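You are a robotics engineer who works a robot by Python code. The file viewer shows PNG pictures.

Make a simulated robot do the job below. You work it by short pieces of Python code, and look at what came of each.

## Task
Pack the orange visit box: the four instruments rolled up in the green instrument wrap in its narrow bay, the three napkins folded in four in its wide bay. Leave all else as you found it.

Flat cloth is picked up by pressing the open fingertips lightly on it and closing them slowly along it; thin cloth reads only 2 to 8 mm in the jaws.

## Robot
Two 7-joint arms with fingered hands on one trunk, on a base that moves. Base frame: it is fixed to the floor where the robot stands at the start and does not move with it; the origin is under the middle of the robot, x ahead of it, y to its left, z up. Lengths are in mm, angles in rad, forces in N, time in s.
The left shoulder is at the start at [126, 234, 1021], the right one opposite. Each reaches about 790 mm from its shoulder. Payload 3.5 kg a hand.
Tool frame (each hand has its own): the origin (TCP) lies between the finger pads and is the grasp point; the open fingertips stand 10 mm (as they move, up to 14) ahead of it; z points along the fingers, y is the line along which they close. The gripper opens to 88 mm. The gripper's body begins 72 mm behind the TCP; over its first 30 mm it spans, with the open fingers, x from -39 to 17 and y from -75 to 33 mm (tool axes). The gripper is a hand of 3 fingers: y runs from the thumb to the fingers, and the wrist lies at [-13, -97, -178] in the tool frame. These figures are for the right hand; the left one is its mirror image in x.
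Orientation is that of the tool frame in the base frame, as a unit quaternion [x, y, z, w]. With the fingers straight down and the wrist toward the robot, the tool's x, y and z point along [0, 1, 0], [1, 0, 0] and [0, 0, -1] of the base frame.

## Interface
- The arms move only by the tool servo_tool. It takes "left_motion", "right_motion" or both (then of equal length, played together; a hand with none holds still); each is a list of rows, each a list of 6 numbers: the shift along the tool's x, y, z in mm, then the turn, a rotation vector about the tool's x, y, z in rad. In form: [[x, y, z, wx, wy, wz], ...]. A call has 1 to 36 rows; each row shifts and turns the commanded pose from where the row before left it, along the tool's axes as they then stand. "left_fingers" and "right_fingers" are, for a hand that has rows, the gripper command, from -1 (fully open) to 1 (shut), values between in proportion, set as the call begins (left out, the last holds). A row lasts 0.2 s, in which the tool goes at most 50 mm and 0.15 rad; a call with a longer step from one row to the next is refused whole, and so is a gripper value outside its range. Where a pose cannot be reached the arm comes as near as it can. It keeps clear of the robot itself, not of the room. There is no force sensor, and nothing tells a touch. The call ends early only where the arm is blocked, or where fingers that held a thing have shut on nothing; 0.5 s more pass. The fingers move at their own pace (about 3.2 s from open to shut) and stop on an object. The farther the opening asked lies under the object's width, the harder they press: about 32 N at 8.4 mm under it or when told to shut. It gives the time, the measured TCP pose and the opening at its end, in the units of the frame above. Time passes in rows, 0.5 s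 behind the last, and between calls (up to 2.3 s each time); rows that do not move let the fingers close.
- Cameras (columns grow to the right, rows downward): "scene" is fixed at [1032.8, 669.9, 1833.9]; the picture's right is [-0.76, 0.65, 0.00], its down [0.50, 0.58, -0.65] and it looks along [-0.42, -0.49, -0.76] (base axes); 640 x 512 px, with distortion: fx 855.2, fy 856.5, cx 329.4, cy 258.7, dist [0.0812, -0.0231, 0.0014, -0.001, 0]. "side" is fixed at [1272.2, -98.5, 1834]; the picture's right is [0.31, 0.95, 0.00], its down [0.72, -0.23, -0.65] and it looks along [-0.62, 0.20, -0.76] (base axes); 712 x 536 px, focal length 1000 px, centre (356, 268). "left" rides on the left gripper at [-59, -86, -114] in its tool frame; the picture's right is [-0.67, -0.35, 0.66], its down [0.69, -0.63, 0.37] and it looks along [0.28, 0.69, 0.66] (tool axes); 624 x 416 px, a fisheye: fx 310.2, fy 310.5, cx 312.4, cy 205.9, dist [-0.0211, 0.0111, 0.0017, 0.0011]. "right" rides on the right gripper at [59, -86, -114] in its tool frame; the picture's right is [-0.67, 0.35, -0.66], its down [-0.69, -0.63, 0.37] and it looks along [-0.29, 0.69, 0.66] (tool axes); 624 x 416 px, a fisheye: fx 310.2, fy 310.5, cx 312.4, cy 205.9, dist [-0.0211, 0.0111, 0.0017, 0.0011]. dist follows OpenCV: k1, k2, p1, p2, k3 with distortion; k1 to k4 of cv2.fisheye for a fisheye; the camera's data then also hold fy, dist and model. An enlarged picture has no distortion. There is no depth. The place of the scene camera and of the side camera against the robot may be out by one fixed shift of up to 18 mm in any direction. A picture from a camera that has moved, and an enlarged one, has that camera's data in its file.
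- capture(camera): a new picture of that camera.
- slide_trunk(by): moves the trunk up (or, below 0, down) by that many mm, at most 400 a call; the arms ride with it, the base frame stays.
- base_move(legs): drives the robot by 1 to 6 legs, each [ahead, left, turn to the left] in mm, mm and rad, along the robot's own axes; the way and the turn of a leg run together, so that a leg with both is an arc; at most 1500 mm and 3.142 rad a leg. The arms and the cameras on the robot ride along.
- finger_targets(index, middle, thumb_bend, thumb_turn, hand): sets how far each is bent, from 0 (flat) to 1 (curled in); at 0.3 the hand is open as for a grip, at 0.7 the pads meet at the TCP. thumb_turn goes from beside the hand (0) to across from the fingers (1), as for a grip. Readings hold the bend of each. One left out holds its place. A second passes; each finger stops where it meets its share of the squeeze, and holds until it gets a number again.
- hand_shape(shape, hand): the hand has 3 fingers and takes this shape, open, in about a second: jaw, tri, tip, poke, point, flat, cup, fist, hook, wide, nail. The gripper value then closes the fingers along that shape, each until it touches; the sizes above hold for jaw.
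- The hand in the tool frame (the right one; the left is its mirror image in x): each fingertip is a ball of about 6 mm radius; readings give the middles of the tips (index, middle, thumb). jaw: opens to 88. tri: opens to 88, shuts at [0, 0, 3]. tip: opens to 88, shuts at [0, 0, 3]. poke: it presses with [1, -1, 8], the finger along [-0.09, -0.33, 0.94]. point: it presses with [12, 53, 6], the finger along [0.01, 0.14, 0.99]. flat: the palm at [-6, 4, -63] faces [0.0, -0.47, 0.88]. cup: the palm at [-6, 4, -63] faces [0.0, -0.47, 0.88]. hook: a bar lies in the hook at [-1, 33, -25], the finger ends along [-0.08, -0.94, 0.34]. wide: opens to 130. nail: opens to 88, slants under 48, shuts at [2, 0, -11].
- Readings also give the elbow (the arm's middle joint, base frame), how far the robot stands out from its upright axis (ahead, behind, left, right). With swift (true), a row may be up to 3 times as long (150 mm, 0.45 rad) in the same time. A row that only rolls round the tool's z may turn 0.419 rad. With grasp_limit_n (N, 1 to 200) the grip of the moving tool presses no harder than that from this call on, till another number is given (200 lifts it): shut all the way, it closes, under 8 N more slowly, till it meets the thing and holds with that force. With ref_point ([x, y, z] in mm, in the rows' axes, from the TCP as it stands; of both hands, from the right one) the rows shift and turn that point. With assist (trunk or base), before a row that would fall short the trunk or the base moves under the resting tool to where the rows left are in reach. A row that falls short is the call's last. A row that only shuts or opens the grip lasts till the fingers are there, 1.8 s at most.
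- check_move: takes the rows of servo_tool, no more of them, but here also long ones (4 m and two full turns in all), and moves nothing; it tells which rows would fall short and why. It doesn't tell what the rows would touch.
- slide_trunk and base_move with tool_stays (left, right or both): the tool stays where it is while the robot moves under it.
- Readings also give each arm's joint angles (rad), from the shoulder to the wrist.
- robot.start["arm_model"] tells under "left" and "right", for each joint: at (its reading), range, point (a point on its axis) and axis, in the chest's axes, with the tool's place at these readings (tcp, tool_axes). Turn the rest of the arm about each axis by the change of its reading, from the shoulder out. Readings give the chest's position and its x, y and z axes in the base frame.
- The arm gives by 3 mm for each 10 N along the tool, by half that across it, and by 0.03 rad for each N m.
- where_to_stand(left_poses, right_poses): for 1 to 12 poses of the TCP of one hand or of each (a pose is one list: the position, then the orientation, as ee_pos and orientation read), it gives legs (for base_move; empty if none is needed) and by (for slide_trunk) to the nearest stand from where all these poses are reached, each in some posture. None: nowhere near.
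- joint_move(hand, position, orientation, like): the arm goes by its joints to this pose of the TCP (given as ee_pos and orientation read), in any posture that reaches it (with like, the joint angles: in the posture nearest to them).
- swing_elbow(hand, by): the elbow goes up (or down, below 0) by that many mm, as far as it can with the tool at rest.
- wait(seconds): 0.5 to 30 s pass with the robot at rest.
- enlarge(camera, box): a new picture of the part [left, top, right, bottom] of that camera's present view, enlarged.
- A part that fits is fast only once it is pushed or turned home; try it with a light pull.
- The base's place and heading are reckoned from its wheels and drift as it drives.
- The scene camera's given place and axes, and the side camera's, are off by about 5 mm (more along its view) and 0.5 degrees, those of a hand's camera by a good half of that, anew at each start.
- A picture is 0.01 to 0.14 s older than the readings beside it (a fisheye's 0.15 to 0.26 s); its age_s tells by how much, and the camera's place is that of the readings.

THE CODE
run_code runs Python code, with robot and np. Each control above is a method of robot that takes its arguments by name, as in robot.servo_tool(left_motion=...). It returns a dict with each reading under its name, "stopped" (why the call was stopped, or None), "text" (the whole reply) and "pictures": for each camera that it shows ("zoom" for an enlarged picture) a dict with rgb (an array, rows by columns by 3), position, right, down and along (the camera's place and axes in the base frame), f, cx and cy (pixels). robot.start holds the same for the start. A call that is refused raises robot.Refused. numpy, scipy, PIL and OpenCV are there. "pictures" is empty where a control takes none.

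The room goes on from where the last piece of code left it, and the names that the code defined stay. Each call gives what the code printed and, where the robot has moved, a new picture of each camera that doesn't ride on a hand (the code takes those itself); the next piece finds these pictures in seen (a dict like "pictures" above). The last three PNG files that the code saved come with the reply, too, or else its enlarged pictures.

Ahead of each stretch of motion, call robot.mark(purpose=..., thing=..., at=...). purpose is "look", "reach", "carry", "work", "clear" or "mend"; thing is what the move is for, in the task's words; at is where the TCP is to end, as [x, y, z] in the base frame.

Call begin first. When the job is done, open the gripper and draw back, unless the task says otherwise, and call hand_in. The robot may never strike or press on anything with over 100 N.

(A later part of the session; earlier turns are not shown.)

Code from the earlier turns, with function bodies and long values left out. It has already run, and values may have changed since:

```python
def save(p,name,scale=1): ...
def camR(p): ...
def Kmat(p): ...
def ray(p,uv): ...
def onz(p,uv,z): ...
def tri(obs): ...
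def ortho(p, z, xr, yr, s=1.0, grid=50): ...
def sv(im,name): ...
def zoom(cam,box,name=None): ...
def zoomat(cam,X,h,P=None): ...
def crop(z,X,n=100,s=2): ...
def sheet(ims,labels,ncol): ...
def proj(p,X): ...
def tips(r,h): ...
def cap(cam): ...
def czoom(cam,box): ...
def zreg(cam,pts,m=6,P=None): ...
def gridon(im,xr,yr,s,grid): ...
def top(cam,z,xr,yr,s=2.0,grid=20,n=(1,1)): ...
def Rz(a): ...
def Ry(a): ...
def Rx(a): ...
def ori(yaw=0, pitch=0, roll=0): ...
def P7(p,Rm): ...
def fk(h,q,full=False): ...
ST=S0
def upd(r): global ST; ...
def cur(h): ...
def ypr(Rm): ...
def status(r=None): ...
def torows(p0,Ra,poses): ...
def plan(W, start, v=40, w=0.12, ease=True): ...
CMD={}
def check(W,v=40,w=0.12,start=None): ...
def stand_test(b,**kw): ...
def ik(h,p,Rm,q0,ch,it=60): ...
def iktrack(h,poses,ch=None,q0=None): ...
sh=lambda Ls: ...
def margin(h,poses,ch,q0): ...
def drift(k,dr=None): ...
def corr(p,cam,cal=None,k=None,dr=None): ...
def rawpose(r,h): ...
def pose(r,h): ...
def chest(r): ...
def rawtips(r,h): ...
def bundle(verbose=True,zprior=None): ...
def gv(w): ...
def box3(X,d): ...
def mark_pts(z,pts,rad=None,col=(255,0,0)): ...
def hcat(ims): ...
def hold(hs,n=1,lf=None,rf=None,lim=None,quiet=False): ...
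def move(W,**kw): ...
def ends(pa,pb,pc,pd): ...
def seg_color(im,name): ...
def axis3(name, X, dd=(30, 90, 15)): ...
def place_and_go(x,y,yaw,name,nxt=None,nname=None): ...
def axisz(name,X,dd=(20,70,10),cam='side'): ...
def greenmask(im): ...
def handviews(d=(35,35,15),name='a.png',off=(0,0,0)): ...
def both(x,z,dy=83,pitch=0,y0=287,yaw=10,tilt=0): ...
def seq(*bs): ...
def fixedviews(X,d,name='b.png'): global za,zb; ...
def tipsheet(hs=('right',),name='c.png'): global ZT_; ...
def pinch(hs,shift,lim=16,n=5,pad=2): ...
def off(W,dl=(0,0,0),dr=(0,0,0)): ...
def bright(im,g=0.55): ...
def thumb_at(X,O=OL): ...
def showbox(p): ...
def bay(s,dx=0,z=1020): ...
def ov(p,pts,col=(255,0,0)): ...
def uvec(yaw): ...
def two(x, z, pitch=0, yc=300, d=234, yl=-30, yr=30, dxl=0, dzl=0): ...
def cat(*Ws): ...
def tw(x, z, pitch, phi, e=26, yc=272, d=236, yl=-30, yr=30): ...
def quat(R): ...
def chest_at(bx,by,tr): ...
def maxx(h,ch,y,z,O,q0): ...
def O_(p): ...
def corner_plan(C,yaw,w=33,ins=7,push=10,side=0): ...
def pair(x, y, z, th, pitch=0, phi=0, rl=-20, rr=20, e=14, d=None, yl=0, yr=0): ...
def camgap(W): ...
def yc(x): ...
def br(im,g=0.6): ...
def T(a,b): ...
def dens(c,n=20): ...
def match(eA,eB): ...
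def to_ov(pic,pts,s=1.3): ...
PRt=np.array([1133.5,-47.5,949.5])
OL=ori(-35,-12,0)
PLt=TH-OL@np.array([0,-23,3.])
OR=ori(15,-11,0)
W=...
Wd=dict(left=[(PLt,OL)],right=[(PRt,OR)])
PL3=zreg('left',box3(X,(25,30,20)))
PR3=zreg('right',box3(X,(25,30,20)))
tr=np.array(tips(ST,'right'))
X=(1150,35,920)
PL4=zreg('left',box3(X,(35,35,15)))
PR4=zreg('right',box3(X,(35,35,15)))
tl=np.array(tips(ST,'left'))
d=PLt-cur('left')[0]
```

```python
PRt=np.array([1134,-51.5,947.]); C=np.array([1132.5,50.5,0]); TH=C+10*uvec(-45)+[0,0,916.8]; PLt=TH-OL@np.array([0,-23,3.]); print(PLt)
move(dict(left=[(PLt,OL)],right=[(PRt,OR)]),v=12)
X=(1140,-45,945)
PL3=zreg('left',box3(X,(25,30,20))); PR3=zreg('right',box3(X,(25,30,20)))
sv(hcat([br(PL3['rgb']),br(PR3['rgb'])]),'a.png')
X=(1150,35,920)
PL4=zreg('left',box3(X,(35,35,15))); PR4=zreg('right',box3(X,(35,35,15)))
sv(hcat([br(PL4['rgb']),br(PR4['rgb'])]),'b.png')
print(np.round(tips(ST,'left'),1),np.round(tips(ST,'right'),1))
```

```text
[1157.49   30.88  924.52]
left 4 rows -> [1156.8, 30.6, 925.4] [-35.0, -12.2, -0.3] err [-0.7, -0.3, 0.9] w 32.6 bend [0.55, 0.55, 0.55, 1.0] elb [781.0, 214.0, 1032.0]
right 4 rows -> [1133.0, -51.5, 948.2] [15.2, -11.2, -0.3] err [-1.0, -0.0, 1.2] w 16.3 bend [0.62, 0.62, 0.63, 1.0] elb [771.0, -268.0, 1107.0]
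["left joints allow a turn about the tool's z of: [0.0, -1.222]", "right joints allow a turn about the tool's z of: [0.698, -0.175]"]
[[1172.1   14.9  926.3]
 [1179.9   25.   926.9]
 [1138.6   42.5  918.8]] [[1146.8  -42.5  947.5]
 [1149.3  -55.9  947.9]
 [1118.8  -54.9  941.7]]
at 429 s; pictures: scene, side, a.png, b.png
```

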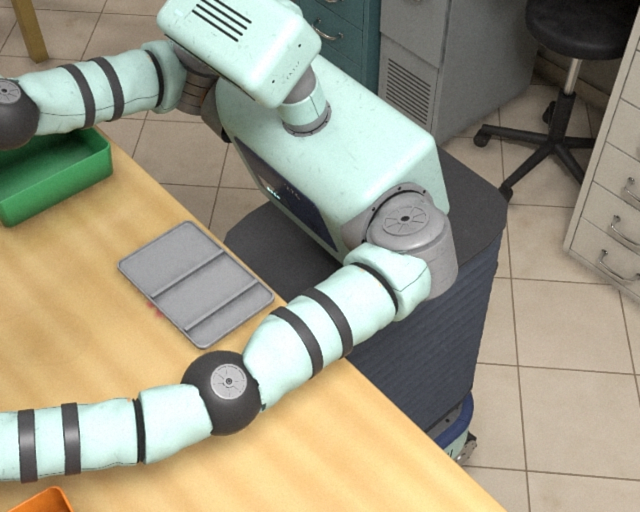

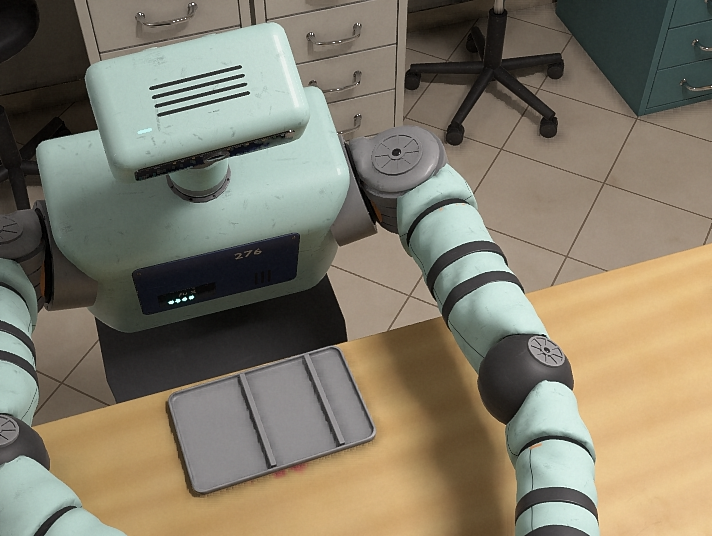

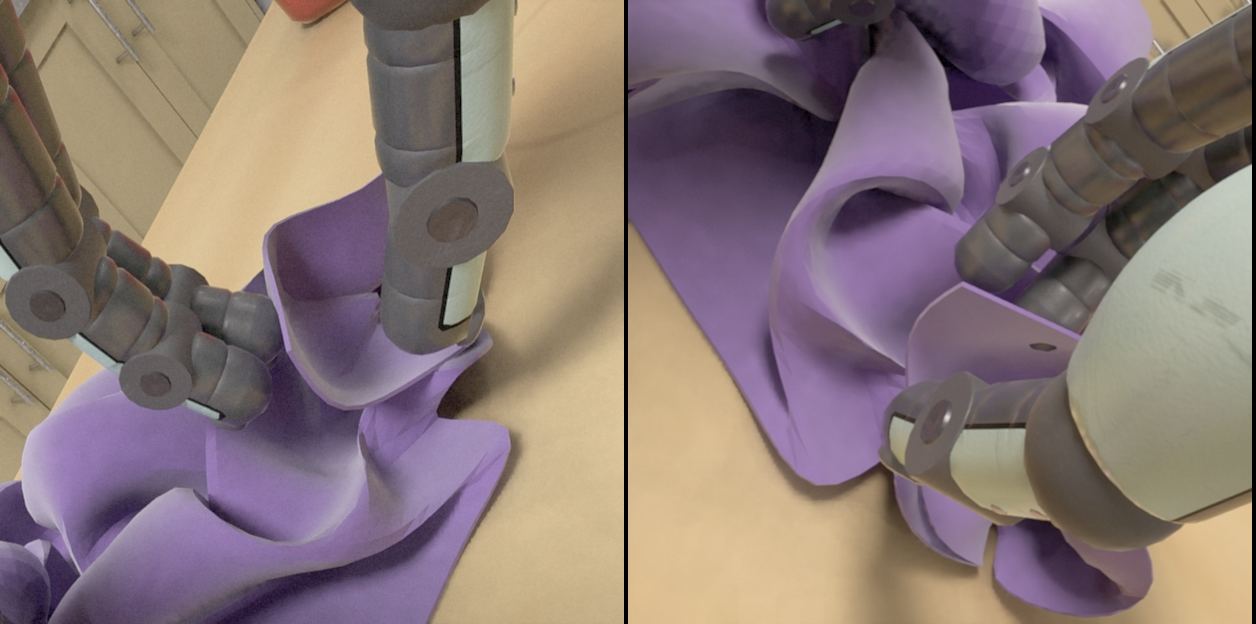

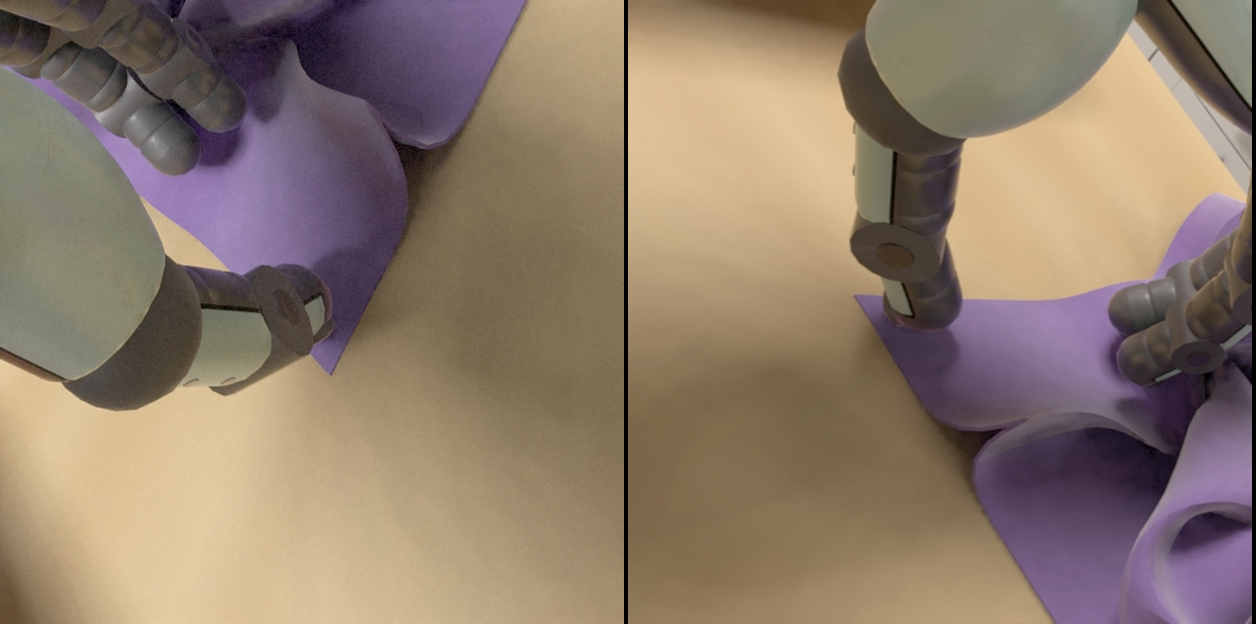

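```python
hold(['right'],1,rf=1,lim=8)
X=(1140,-45,945)
PL3=zreg('left',box3(X,(25,30,20))); PR3=zreg('right',box3(X,(25,30,20)))
sv(hcat([br(PL3['rgb']),br(PR3['rgb'])]),'a.png')
```

```text
right grip [1133.6, -51.2, 947.6] w 0.0 bend [0.68, 0.7, 0.32, 1.0] tips [[4.7, 5.5, 4.3], [-7.9, 1.8, 4.8], [2.1, -4.4, 3.6]] t 431.2 None
at 432 s; pictures: scene, side, a.png
```

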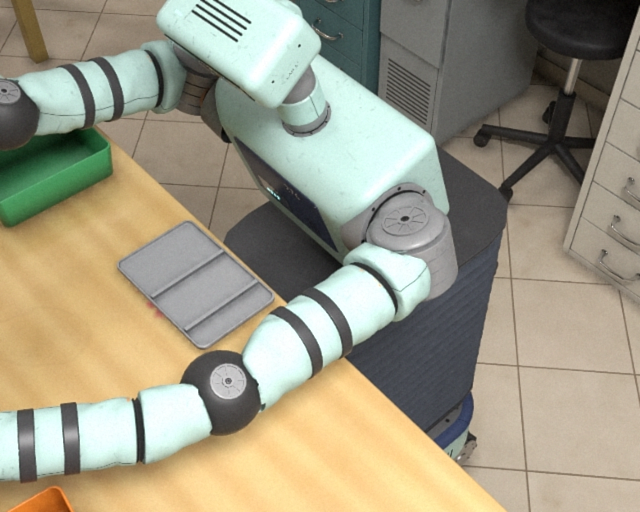

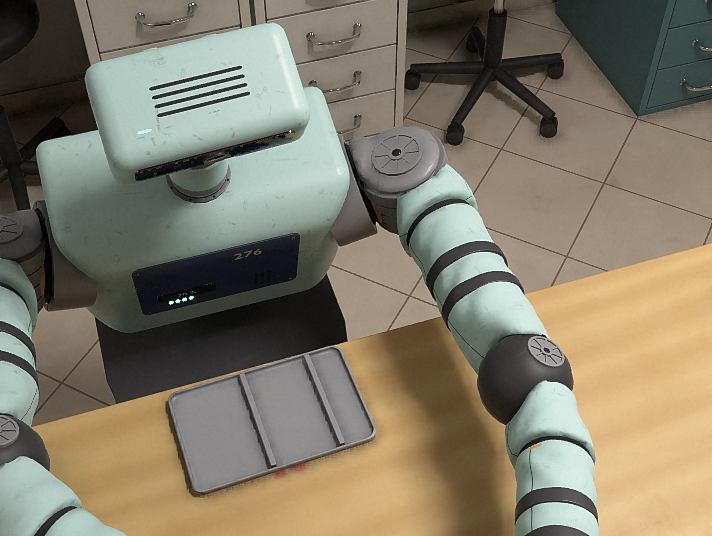

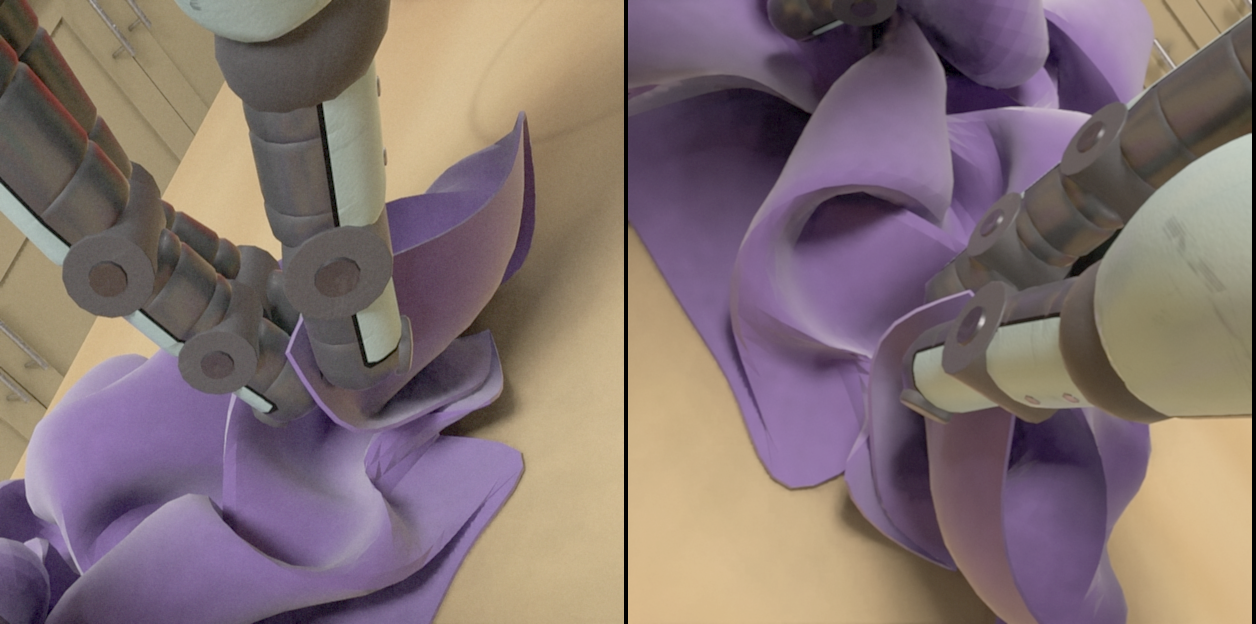

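```python
def thumb_pose(T,yaw,pitch,off=23):
    O=ori(yaw,pitch); return (np.array(T,float)-O@np.array([0,-off,3.]),O)
pr,Ar=CMD['right']
W=dict(left=[thumb_pose((1139.6,43.4,915.3),-35,-12),thumb_pose((1105,50,915.3),-35,-9.5),thumb_pose((1068,57,915.6),-35,-6)],
       right=[(pr+[0,0,2],Ar),(pr+[-32,-22,10],ori(12,-9)),(pr+[-68,-50,12],ori(8,-6))])
print(camgap(W)); move(W,chk=True,usecmd=True)
robot.mark(purpose="work", thing="purple napkin (draw the near hem out)", at=[1087,44,921])
move(W,v=14,usecmd=True)
sv(hcat([cap('left')['rgb'],cap('right')['rgb']]),'h.png')
X=(1085,45,920)
PL4=zreg('left',box3(X,(45,45,15))); PR4=zreg('right',box3(X,(45,45,15)))
sv(hcat([br(PL4['rgb']),br(PR4['rgb'])]),'b.png')
print(np.round(tips(ST,'left'),1),np.round(tips(ST,'right'),1))
```

```text
[(74, 221), (94, 239), (115, 258)]
4 rows; every row is in reach
left fingertips at the last pose, as now bent (base frame): [[1097.0, 28.0, 920.0], [1105.0, 40.0, 920.0], [1063.0, 58.0, 915.0]]
right fingertips at the last pose, as now bent (base frame): [[1067.0, -95.0, 956.0], [1065.0, -108.0, 955.0], [1057.0, -99.0, 955.0]]
left 8 rows -> [1084.8, 43.4, 923.8] [-35.2, -6.1, -0.2] err [-1.7, -0.7, 2.8] w 32.0 bend [0.55, 0.55, 0.57, 1.0] elb [767.0, 292.0, 1029.0]
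right 8 rows -> [1065.1, -101.1, 960.0] [8.5, -6.2, -0.1] err [-0.9, 0.4, 1.0] w 0.0 bend [0.68, 0.7, 0.32, 1.0] elb [746.0, -338.0, 1151.0]
["left joints allow a turn about the tool's z of: [0.698, -1.745]", "right joints allow a turn about the tool's z of: [1.396, -0.349]"]
[[1100.    27.6  922.4]
 [1107.9   37.6  922.9]
 [1064.7   56.3  918.1]] [[1070.3  -95.6  956.3]
 [1068.6 -108.6  955.4]
 [1060.9  -99.7  955.9]]
at 438 s; pictures: scene, side, h.png, b.png
```

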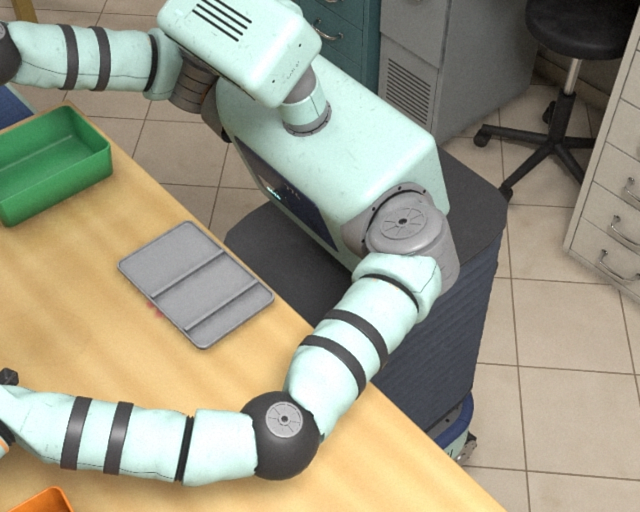

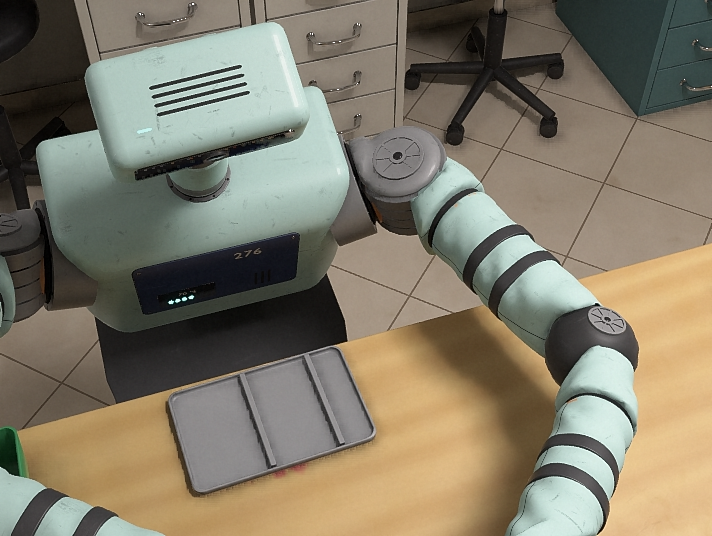

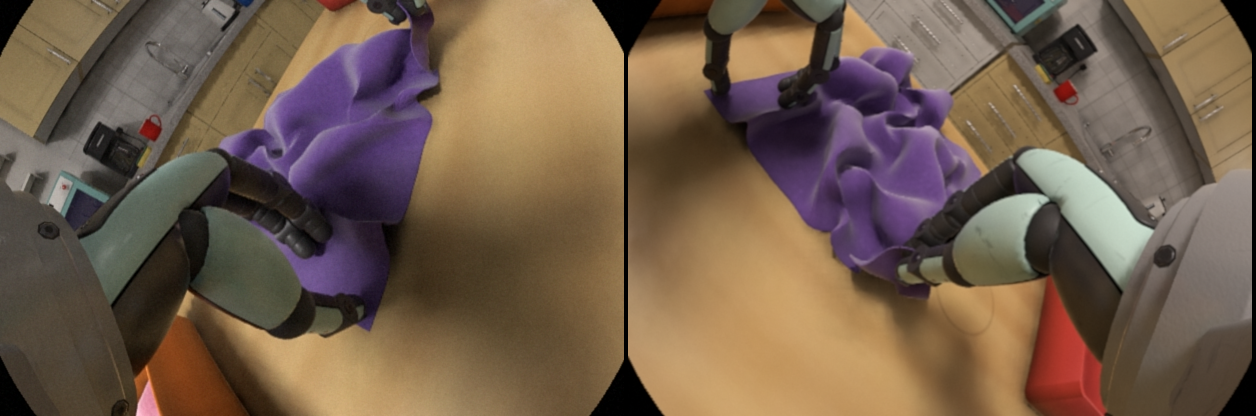

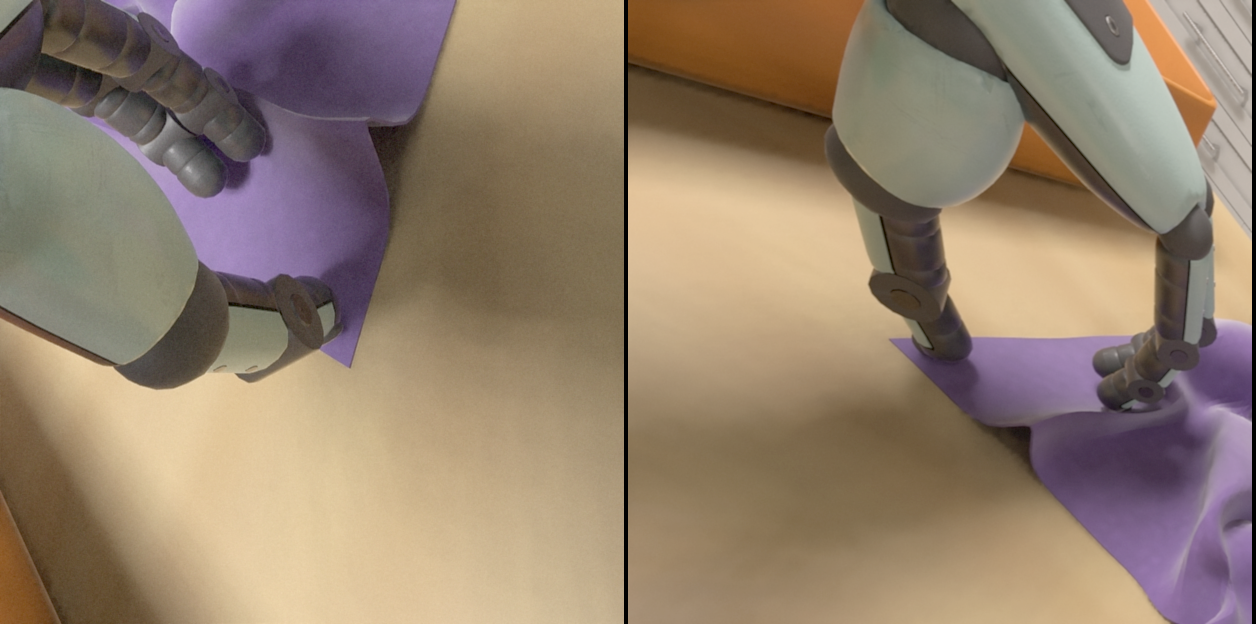

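```python
u=uvec(-35); p,A=CMD['left']
P1=p+9*u; P2=np.array([*(P1[:2]+1.0*u[:2]),919.2])
robot.mark(purpose="reach", thing="purple napkin's left corner", at=P2.round().tolist())
move(dict(left=[(P1,A),(P2,ori(-35,-0.8))]),v=8,usecmd=True)
hold(['left'],1,lf=gv(14),lim=8)
X=(1092,38,920)
PL4=zreg('left',box3(X,(35,35,15))); PR4=zreg('right',box3(X,(35,35,15)))
sv(hcat([br(PL4['rgb']),br(PR4['rgb'])]),'b.png')
```

```text
left 2 rows -> [1092.9, 37.9, 921.1] [-35.3, -0.9, -0.1] err [-1.8, -0.5, 1.9] w 34.3 bend [0.55, 0.55, 0.54, 1.0] elb [775.0, 259.0, 1038.0]
["left joints allow a turn about the tool's z of: [0.524, -1.396]"]
left grip [1094.0, 38.3, 920.1] w 11.2 bend [0.68, 0.68, 0.65, 1.0] tips [[-3.9, 9.0, 2.0], [8.7, 8.8, 3.1], [0.8, -9.2, 0.7]] t 441.7 None
at 442 s; pictures: scene, side, b.png
```

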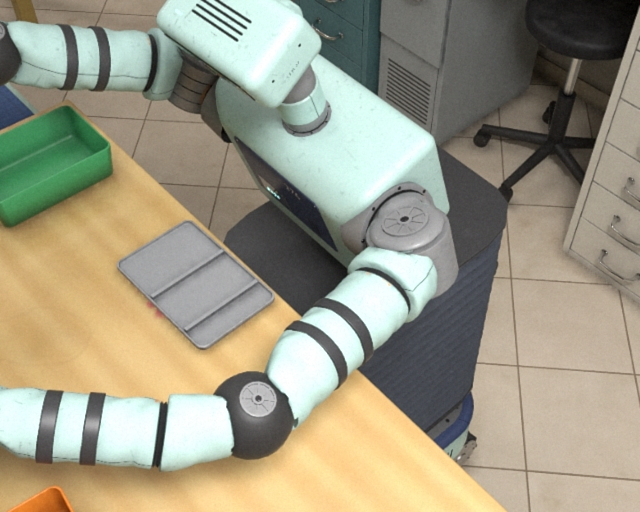

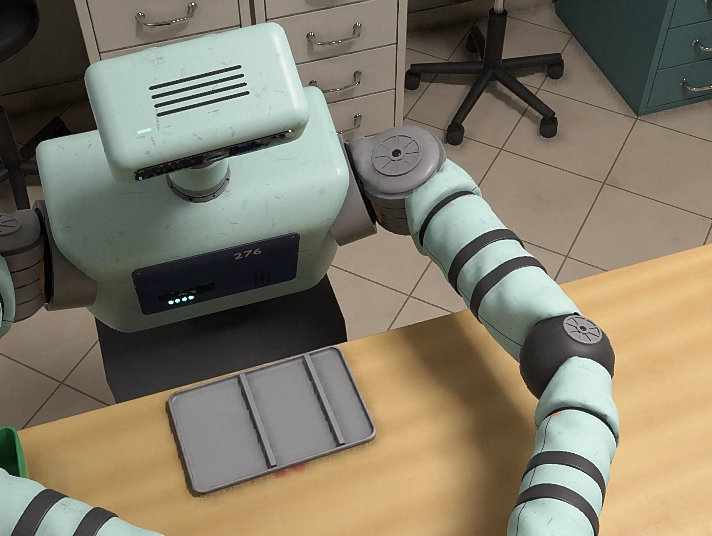

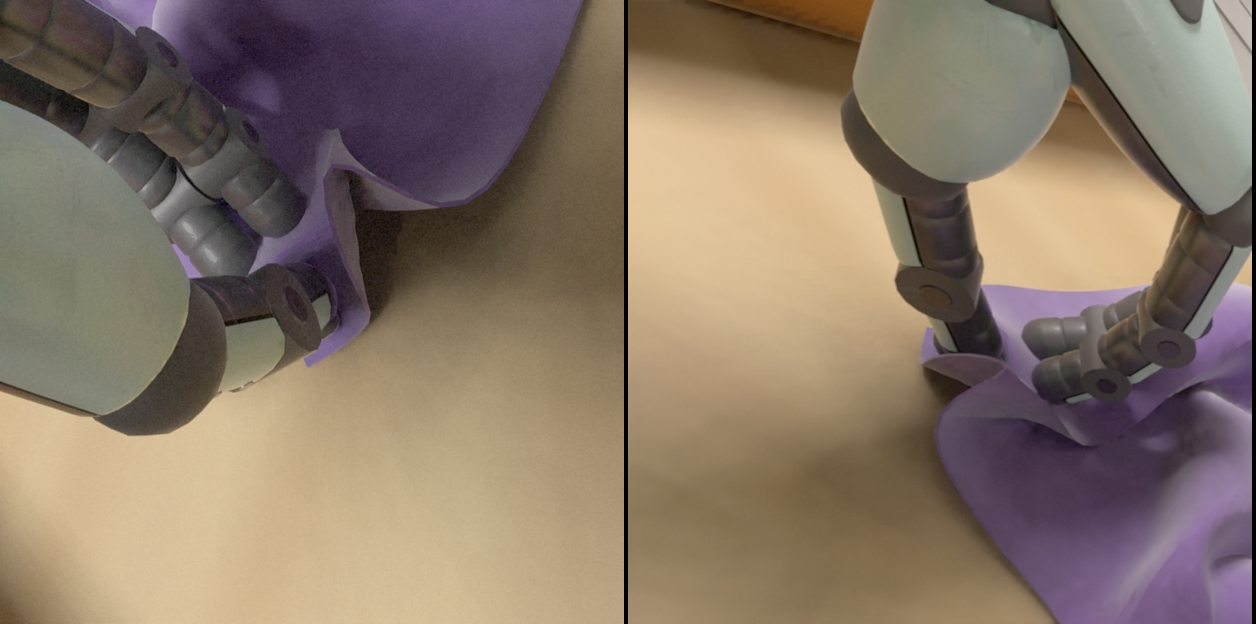

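```python
X=(1092,36,919)
PL4=zreg('left',box3(X,(18,18,8))); PR4=zreg('right',box3(X,(18,18,8)))
sv(hcat([br(PL4['rgb']),br(PR4['rgb'])]),'b.png')
print(np.round(tips(ST,'left'),1))
```

```text
[[1099.1   29.9  918.3]
 [1106.2   40.3  917.2]
 [1086.9   44.2  919.2]]
at 445 s; pictures: b.png
```

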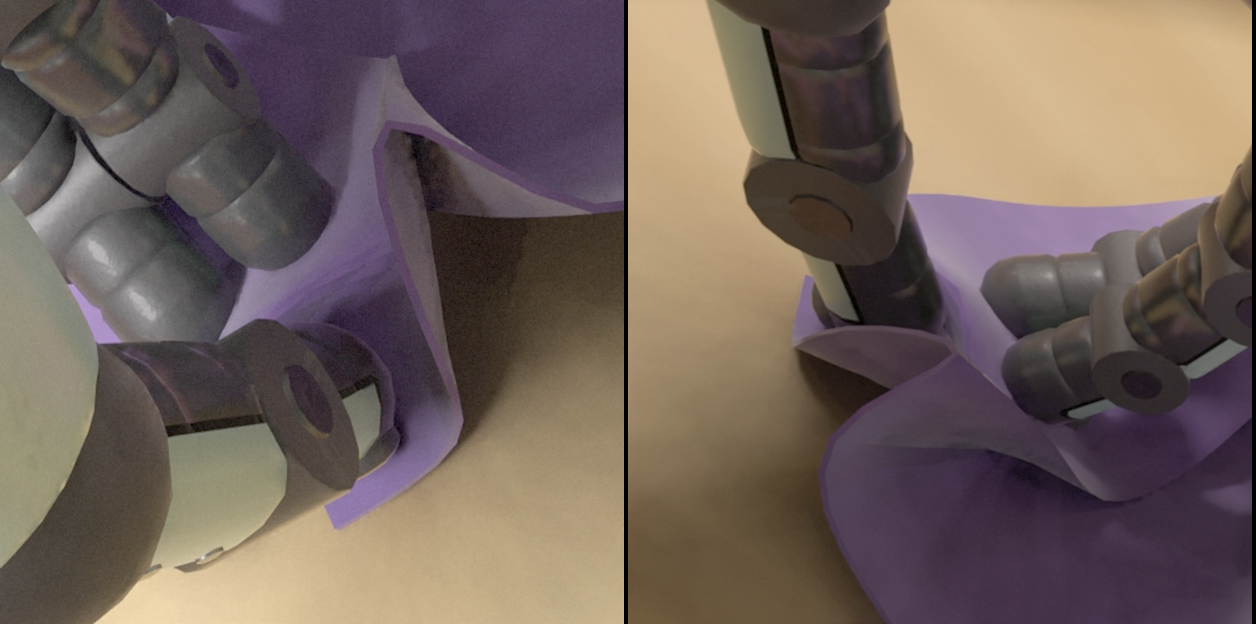

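```python
hold(['left'],1,lf=1,lim=9)
X=(1092,36,919)
PL4=zreg('left',box3(X,(22,22,8))); PR4=zreg('right',box3(X,(22,22,8)))
sv(hcat([br(PL4['rgb']),br(PR4['rgb'])]),'a.png')
```

```text
left grip [1094.2, 38.3, 920.1] w 5.8 bend [0.7, 0.7, 0.67, 1.0] tips [[-4.5, 5.3, 1.9], [8.9, 7.2, 3.2], [-1.2, -5.7, 0.4]] t 448.5 None
at 449 s; pictures: scene, side, a.png
```

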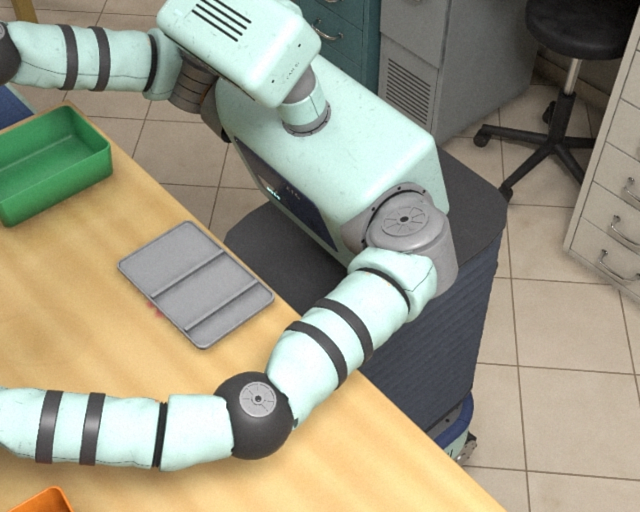

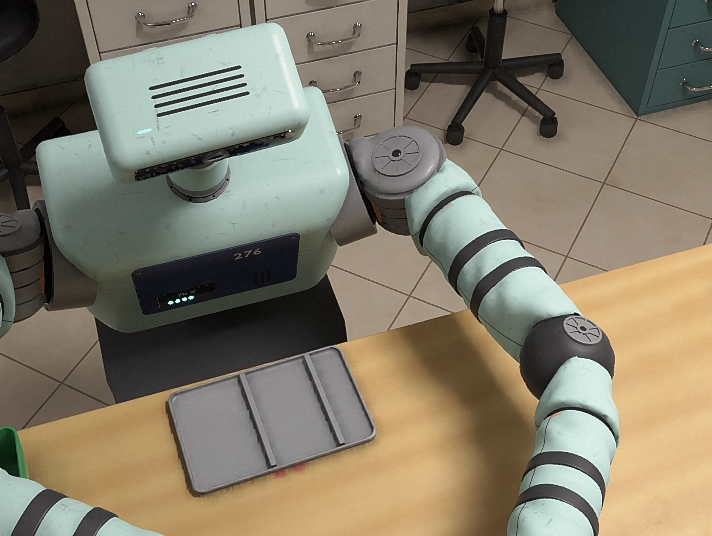

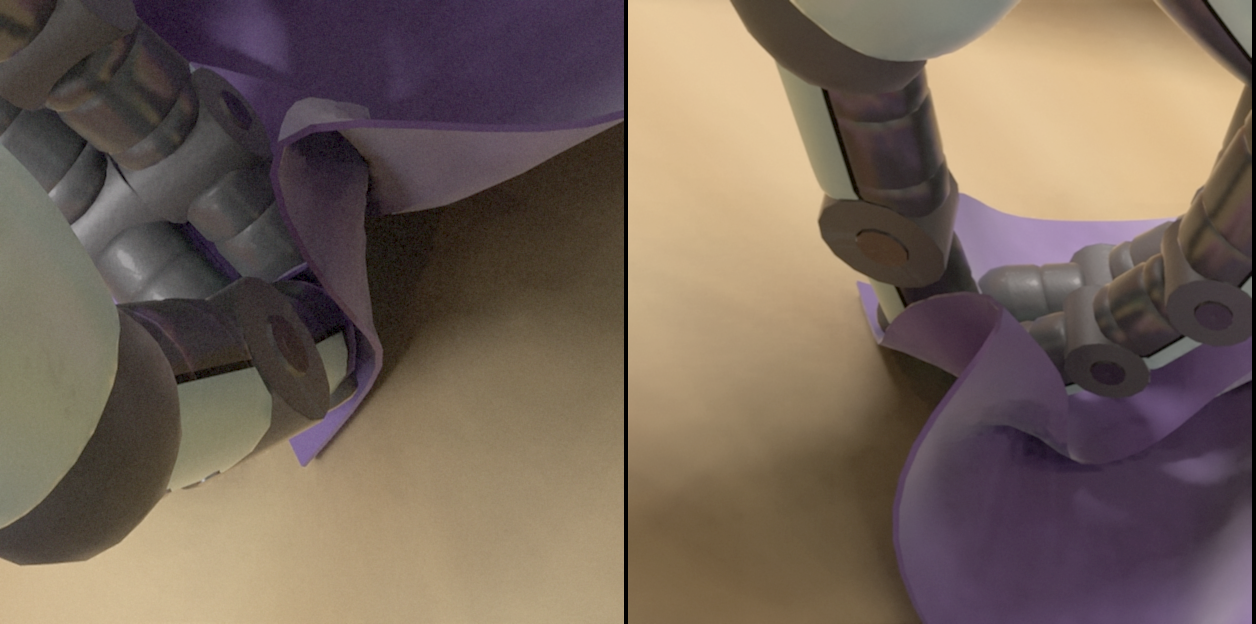

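```python
robot.mark(purpose="carry", thing="purple napkin", at=[1090,40,940])
p,A=CMD['left']
try:
    move(dict(left=[(p+[-3,2,21],A)]),v=7,usecmd=True)
except RuntimeError as e: print(e)
X=(1092,36,930)
PL4=zreg('left',box3(X,(35,35,18))); PR4=zreg('right',box3(X,(35,35,18)))
sv(hcat([br(PL4['rgb']),br(PR4['rgb'])]),'a.png')
print(np.array(ST['left_fingertips']))
```

```text
left 5 rows -> [1091.0, 40.1, 940.2] [-35.3, -1.0, -0.0] err [-0.7, -0.3, 0.0] w 5.4 bend [0.7, 0.71, 0.67, 1.0] elb [774.1, 262.0, 1047.0]
["left joints allow a turn about the tool's z of: [0.524, -1.396]"]
[[-3.9  5.6  1.9]
 [ 9.   5.1  3.3]
 [-1.2 -4.8  1.1]]
at 451 s; pictures: scene, side, a.png
```

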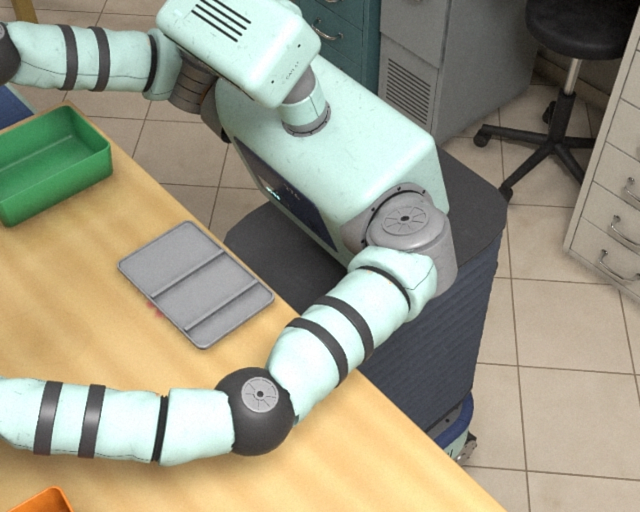

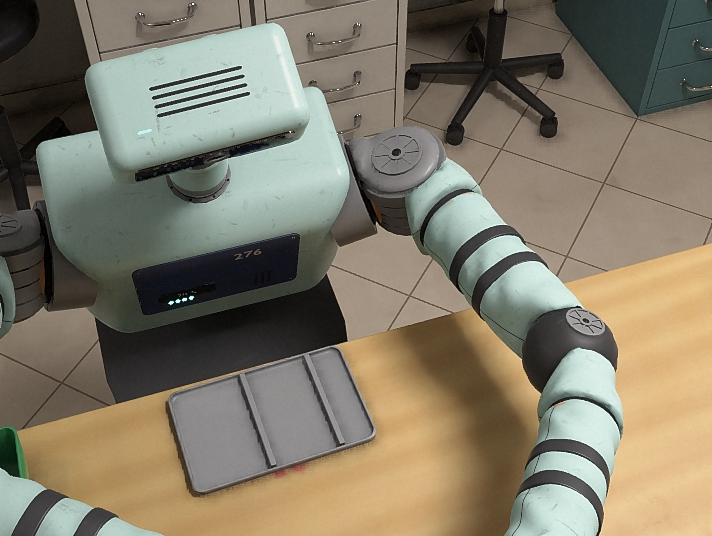

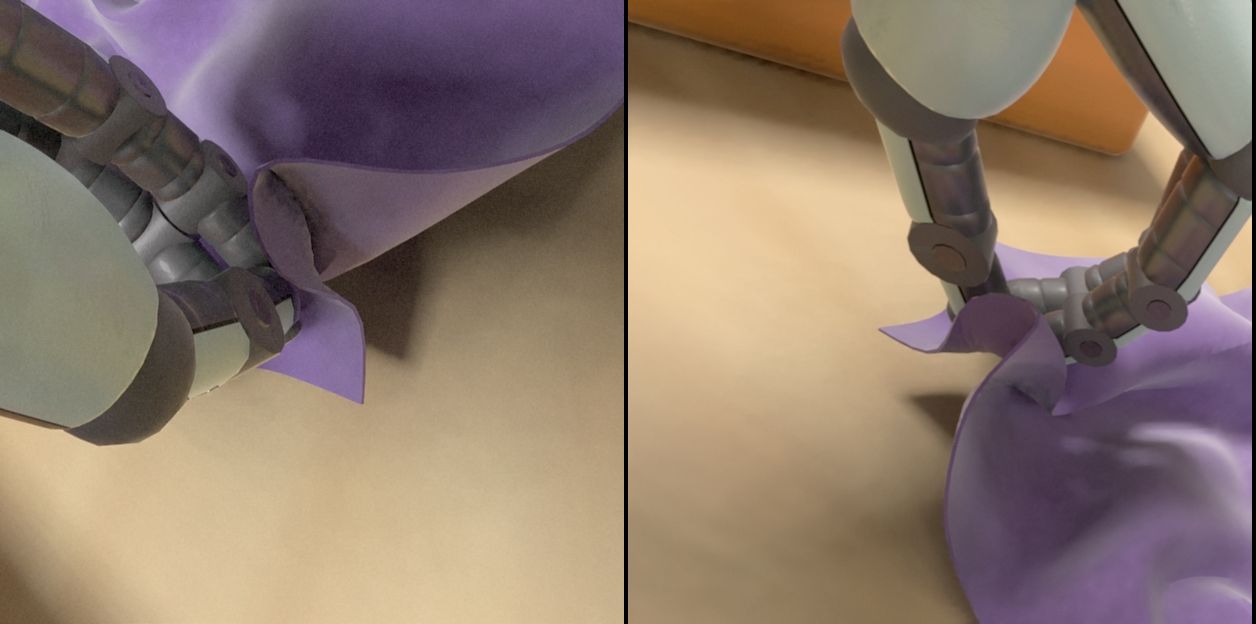

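```python
W=dict(left=[(np.array([1075,50,975.]),ori(-34,-2)),(np.array([1010,75,1025.]),ori(-32,-3)),(np.array([930,85,1050.]),ori(-30,-3)),(np.array([850,85,1055.]),ori(-30,-3))],
       right=[(np.array([1055,-112,985.]),ori(8,-5,8)),(np.array([1000,-130,1030.]),ori(8,-4,20)),(np.array([925,-140,1055.]),ori(10,-3,30)),(np.array([850,-142,1060.]),ori(10,-3,35))])
print(camgap(W)); move(W,chk=True,usecmd=True)
for h in W: iktrack(h,W[h])
```

```text
[(136, 287), (201, 361), (243, 407), (256, 422)]
9 rows; every row is in reach
left fingertips at the last pose, as now bent (base frame): [[849.0, 80.0, 1053.0], [854.0, 92.0, 1052.0], [840.0, 88.0, 1053.0]]
right fingertips at the last pose, as now bent (base frame): [[850.0, -134.0, 1060.0], [848.0, -145.0, 1052.0], [840.0, -139.0, 1058.0]]
left [1075.0, 50.0, 975.0] [-34.0, -2.0, 0.0] [1.82, 0.73, -0.9, 1.08, 1.78, -1.49, 0.56] err 0.0 elb [776.0, 274.0, 1052.0]
left [1010.0, 75.0, 1025.0] [-32.0, -3.0, 0.0] [1.83, 0.95, -0.86, 1.45, 1.88, -1.62, 0.83] err 0.0 elb [751.0, 332.0, 1073.0]
left [930.0, 85.0, 1050.0] [-30.0, -3.0, 0.0] [1.89, 1.15, -0.9, 1.79, 2.0, -1.67, 1.1] err 0.0 elb [717.0, 376.0, 1102.0]
left [850.0, 85.0, 1055.0] [-30.0, -3.0, 0.0] [1.98, 1.32, -0.94, 2.08, 2.11, -1.65, 1.29] err 0.0 elb [681.0, 405.0, 1128.0]
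right [1055.0, -112.0, 985.0] [8.0, -5.0, 8.0] [2.25, 0.92, -1.71, 1.37, -1.85, 1.04, -2.48] err 0.0 elb [741.0, -362.0, 1158.0]
right [1000.0, -130.0, 1030.0] [8.0, -4.0, 20.0] [2.22, 1.16, -1.55, 1.61, -1.76, 1.05, -2.44] err 0.0 elb [707.0, -426.0, 1159.0]
right [925.0, -140.0, 1055.0] [10.0, -3.0, 30.0] [2.14, 1.38, -1.36, 1.88, -1.67, 1.04, -2.36] err 0.0 elb [665.0, -479.0, 1146.0]
right [850.0, -142.0, 1060.0] [10.0, -3.0, 35.0] [2.07, 1.56, -1.22, 2.17, -1.66, 1.02, -2.17] err 0.0 elb [623.0, -513.0, 1137.0]
at 454 s; pictures: scene, side
```

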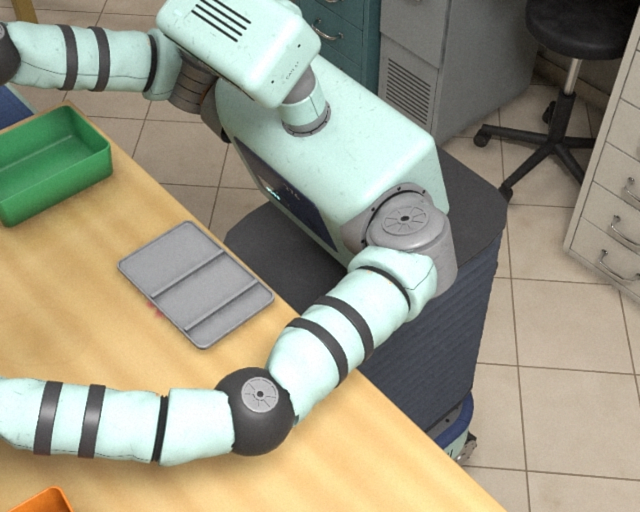

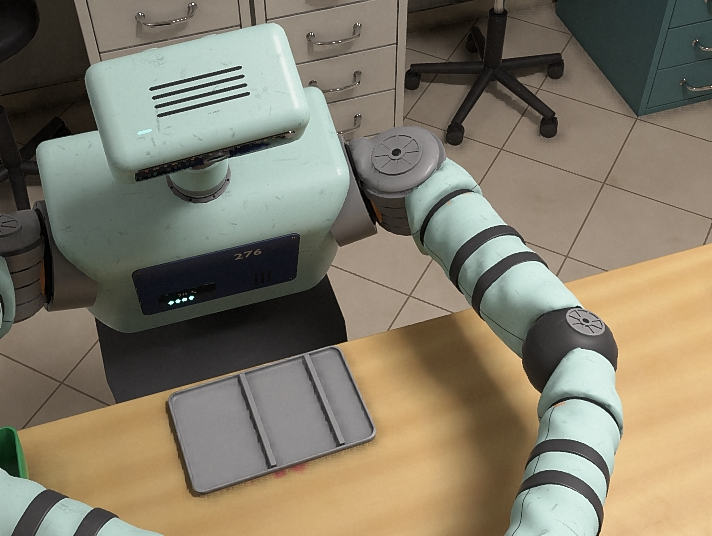

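```python
robot.mark(purpose="carry", thing="purple napkin", at=[850,85,1055])
move(W,v=25,usecmd=True)
sv(hcat([cap('left')['rgb'],cap('right')['rgb']]),'h.png')
fixedviews((880,-28,1000),(100,150,80))
```

```text
left 13 rows -> [849.7, 85.9, 1053.7] [-29.8, -3.0, 0.1] err [-0.3, 0.9, -1.3] w 5.4 bend [0.7, 0.71, 0.67, 1.0] elb [671.0, 409.0, 1133.0]
right 13 rows -> [849.3, -142.6, 1059.6] [10.4, -2.9, 34.9] err [-0.7, -0.6, -0.4] w 0.0 bend [0.67, 0.7, 0.32, 1.0] elb [610.0, -511.0, 1146.0]
["left joints allow a turn about the tool's z of: [1.222, -1.745]", "right joints allow a turn about the tool's z of: [5.76, -0.524]"]
at 458 s; pictures: scene, side, h.png, b.png
```

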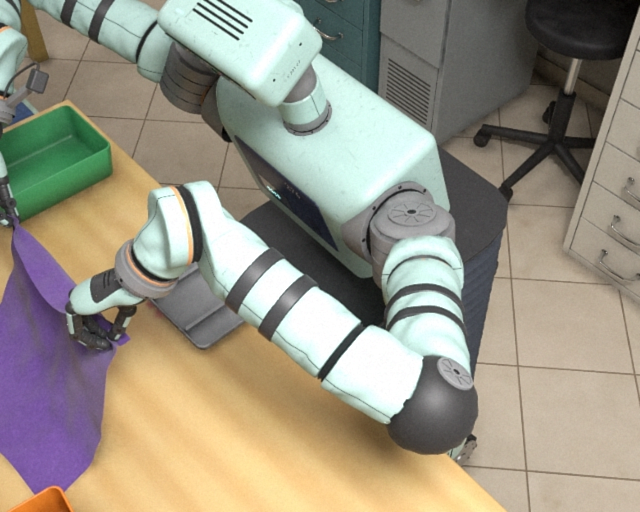

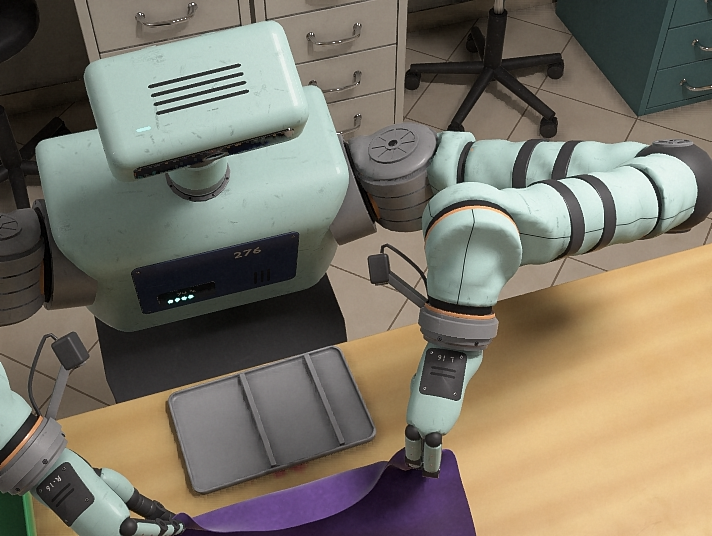

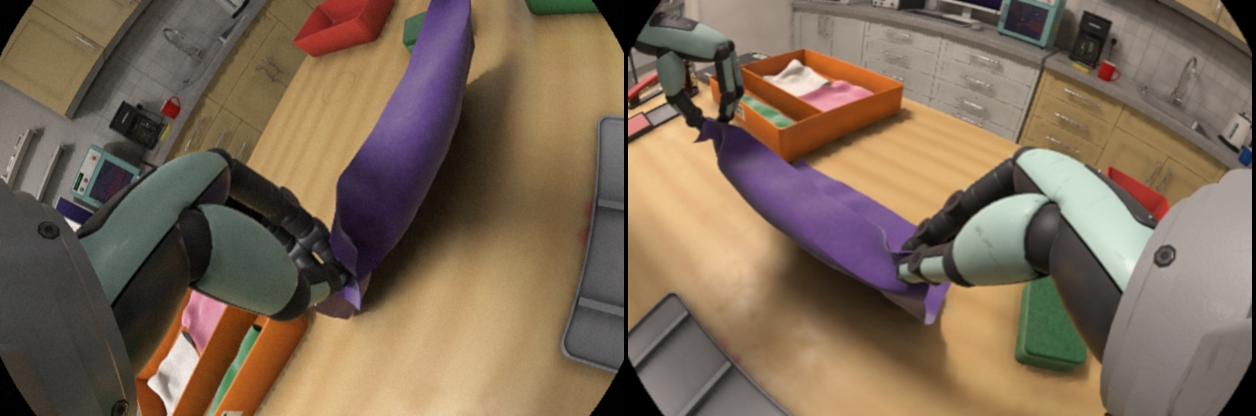

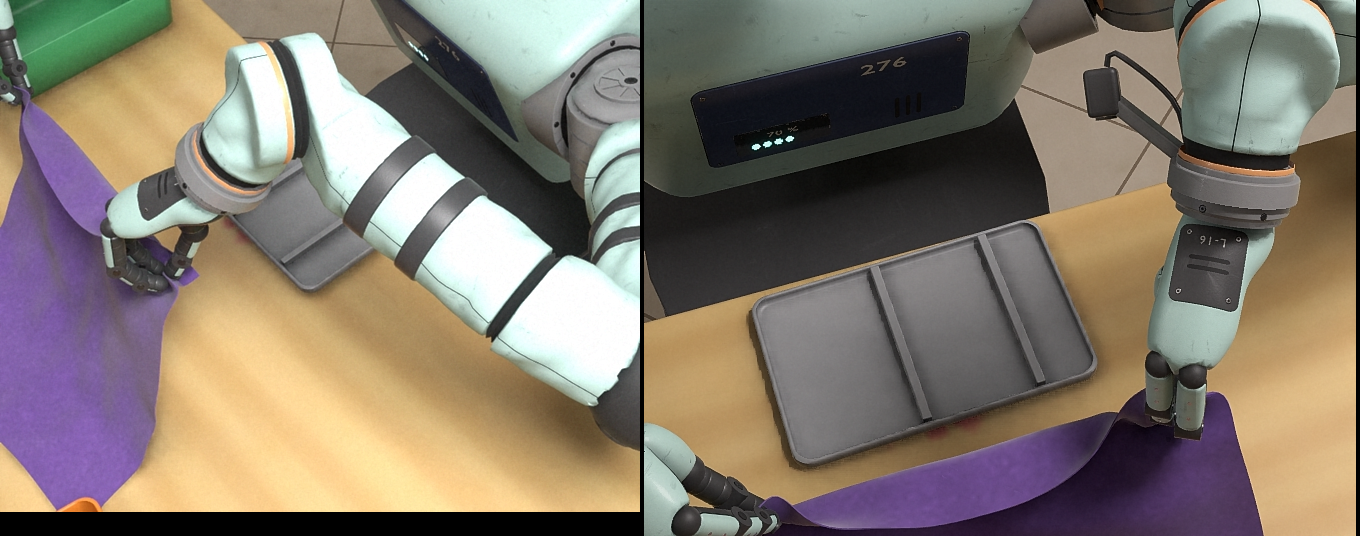

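```python
robot.mark(purpose="carry", thing="purple napkin", at=[850,85,1205])
r=robot.slide_trunk(by=150); upd(r); CMD.clear(); status()
fixedviews((850,-28,1070),(60,150,150))
sv(hcat([cap('left')['rgb'],cap('right')['rgb']]),'h.png')
```

```text
left [851.0, 85.9, 1202.9] [-30.1, -3.2, -0.4] w 5.4 bend [0.7, 0.71, 0.67, 1.0] elb [627.0, 395.0, 1292.0]
right [851.7, -142.5, 1208.0] [10.1, -3.2, 34.9] w 0.0 bend [0.67, 0.7, 0.32, 1.0] elb [599.0, -496.0, 1267.0]
t 460.6 stopped None base [352.5, -36.4, -0.002] chest [358.4, -32.5, 1180.9]
at 462 s; pictures: scene, side, b.png, h.png
```

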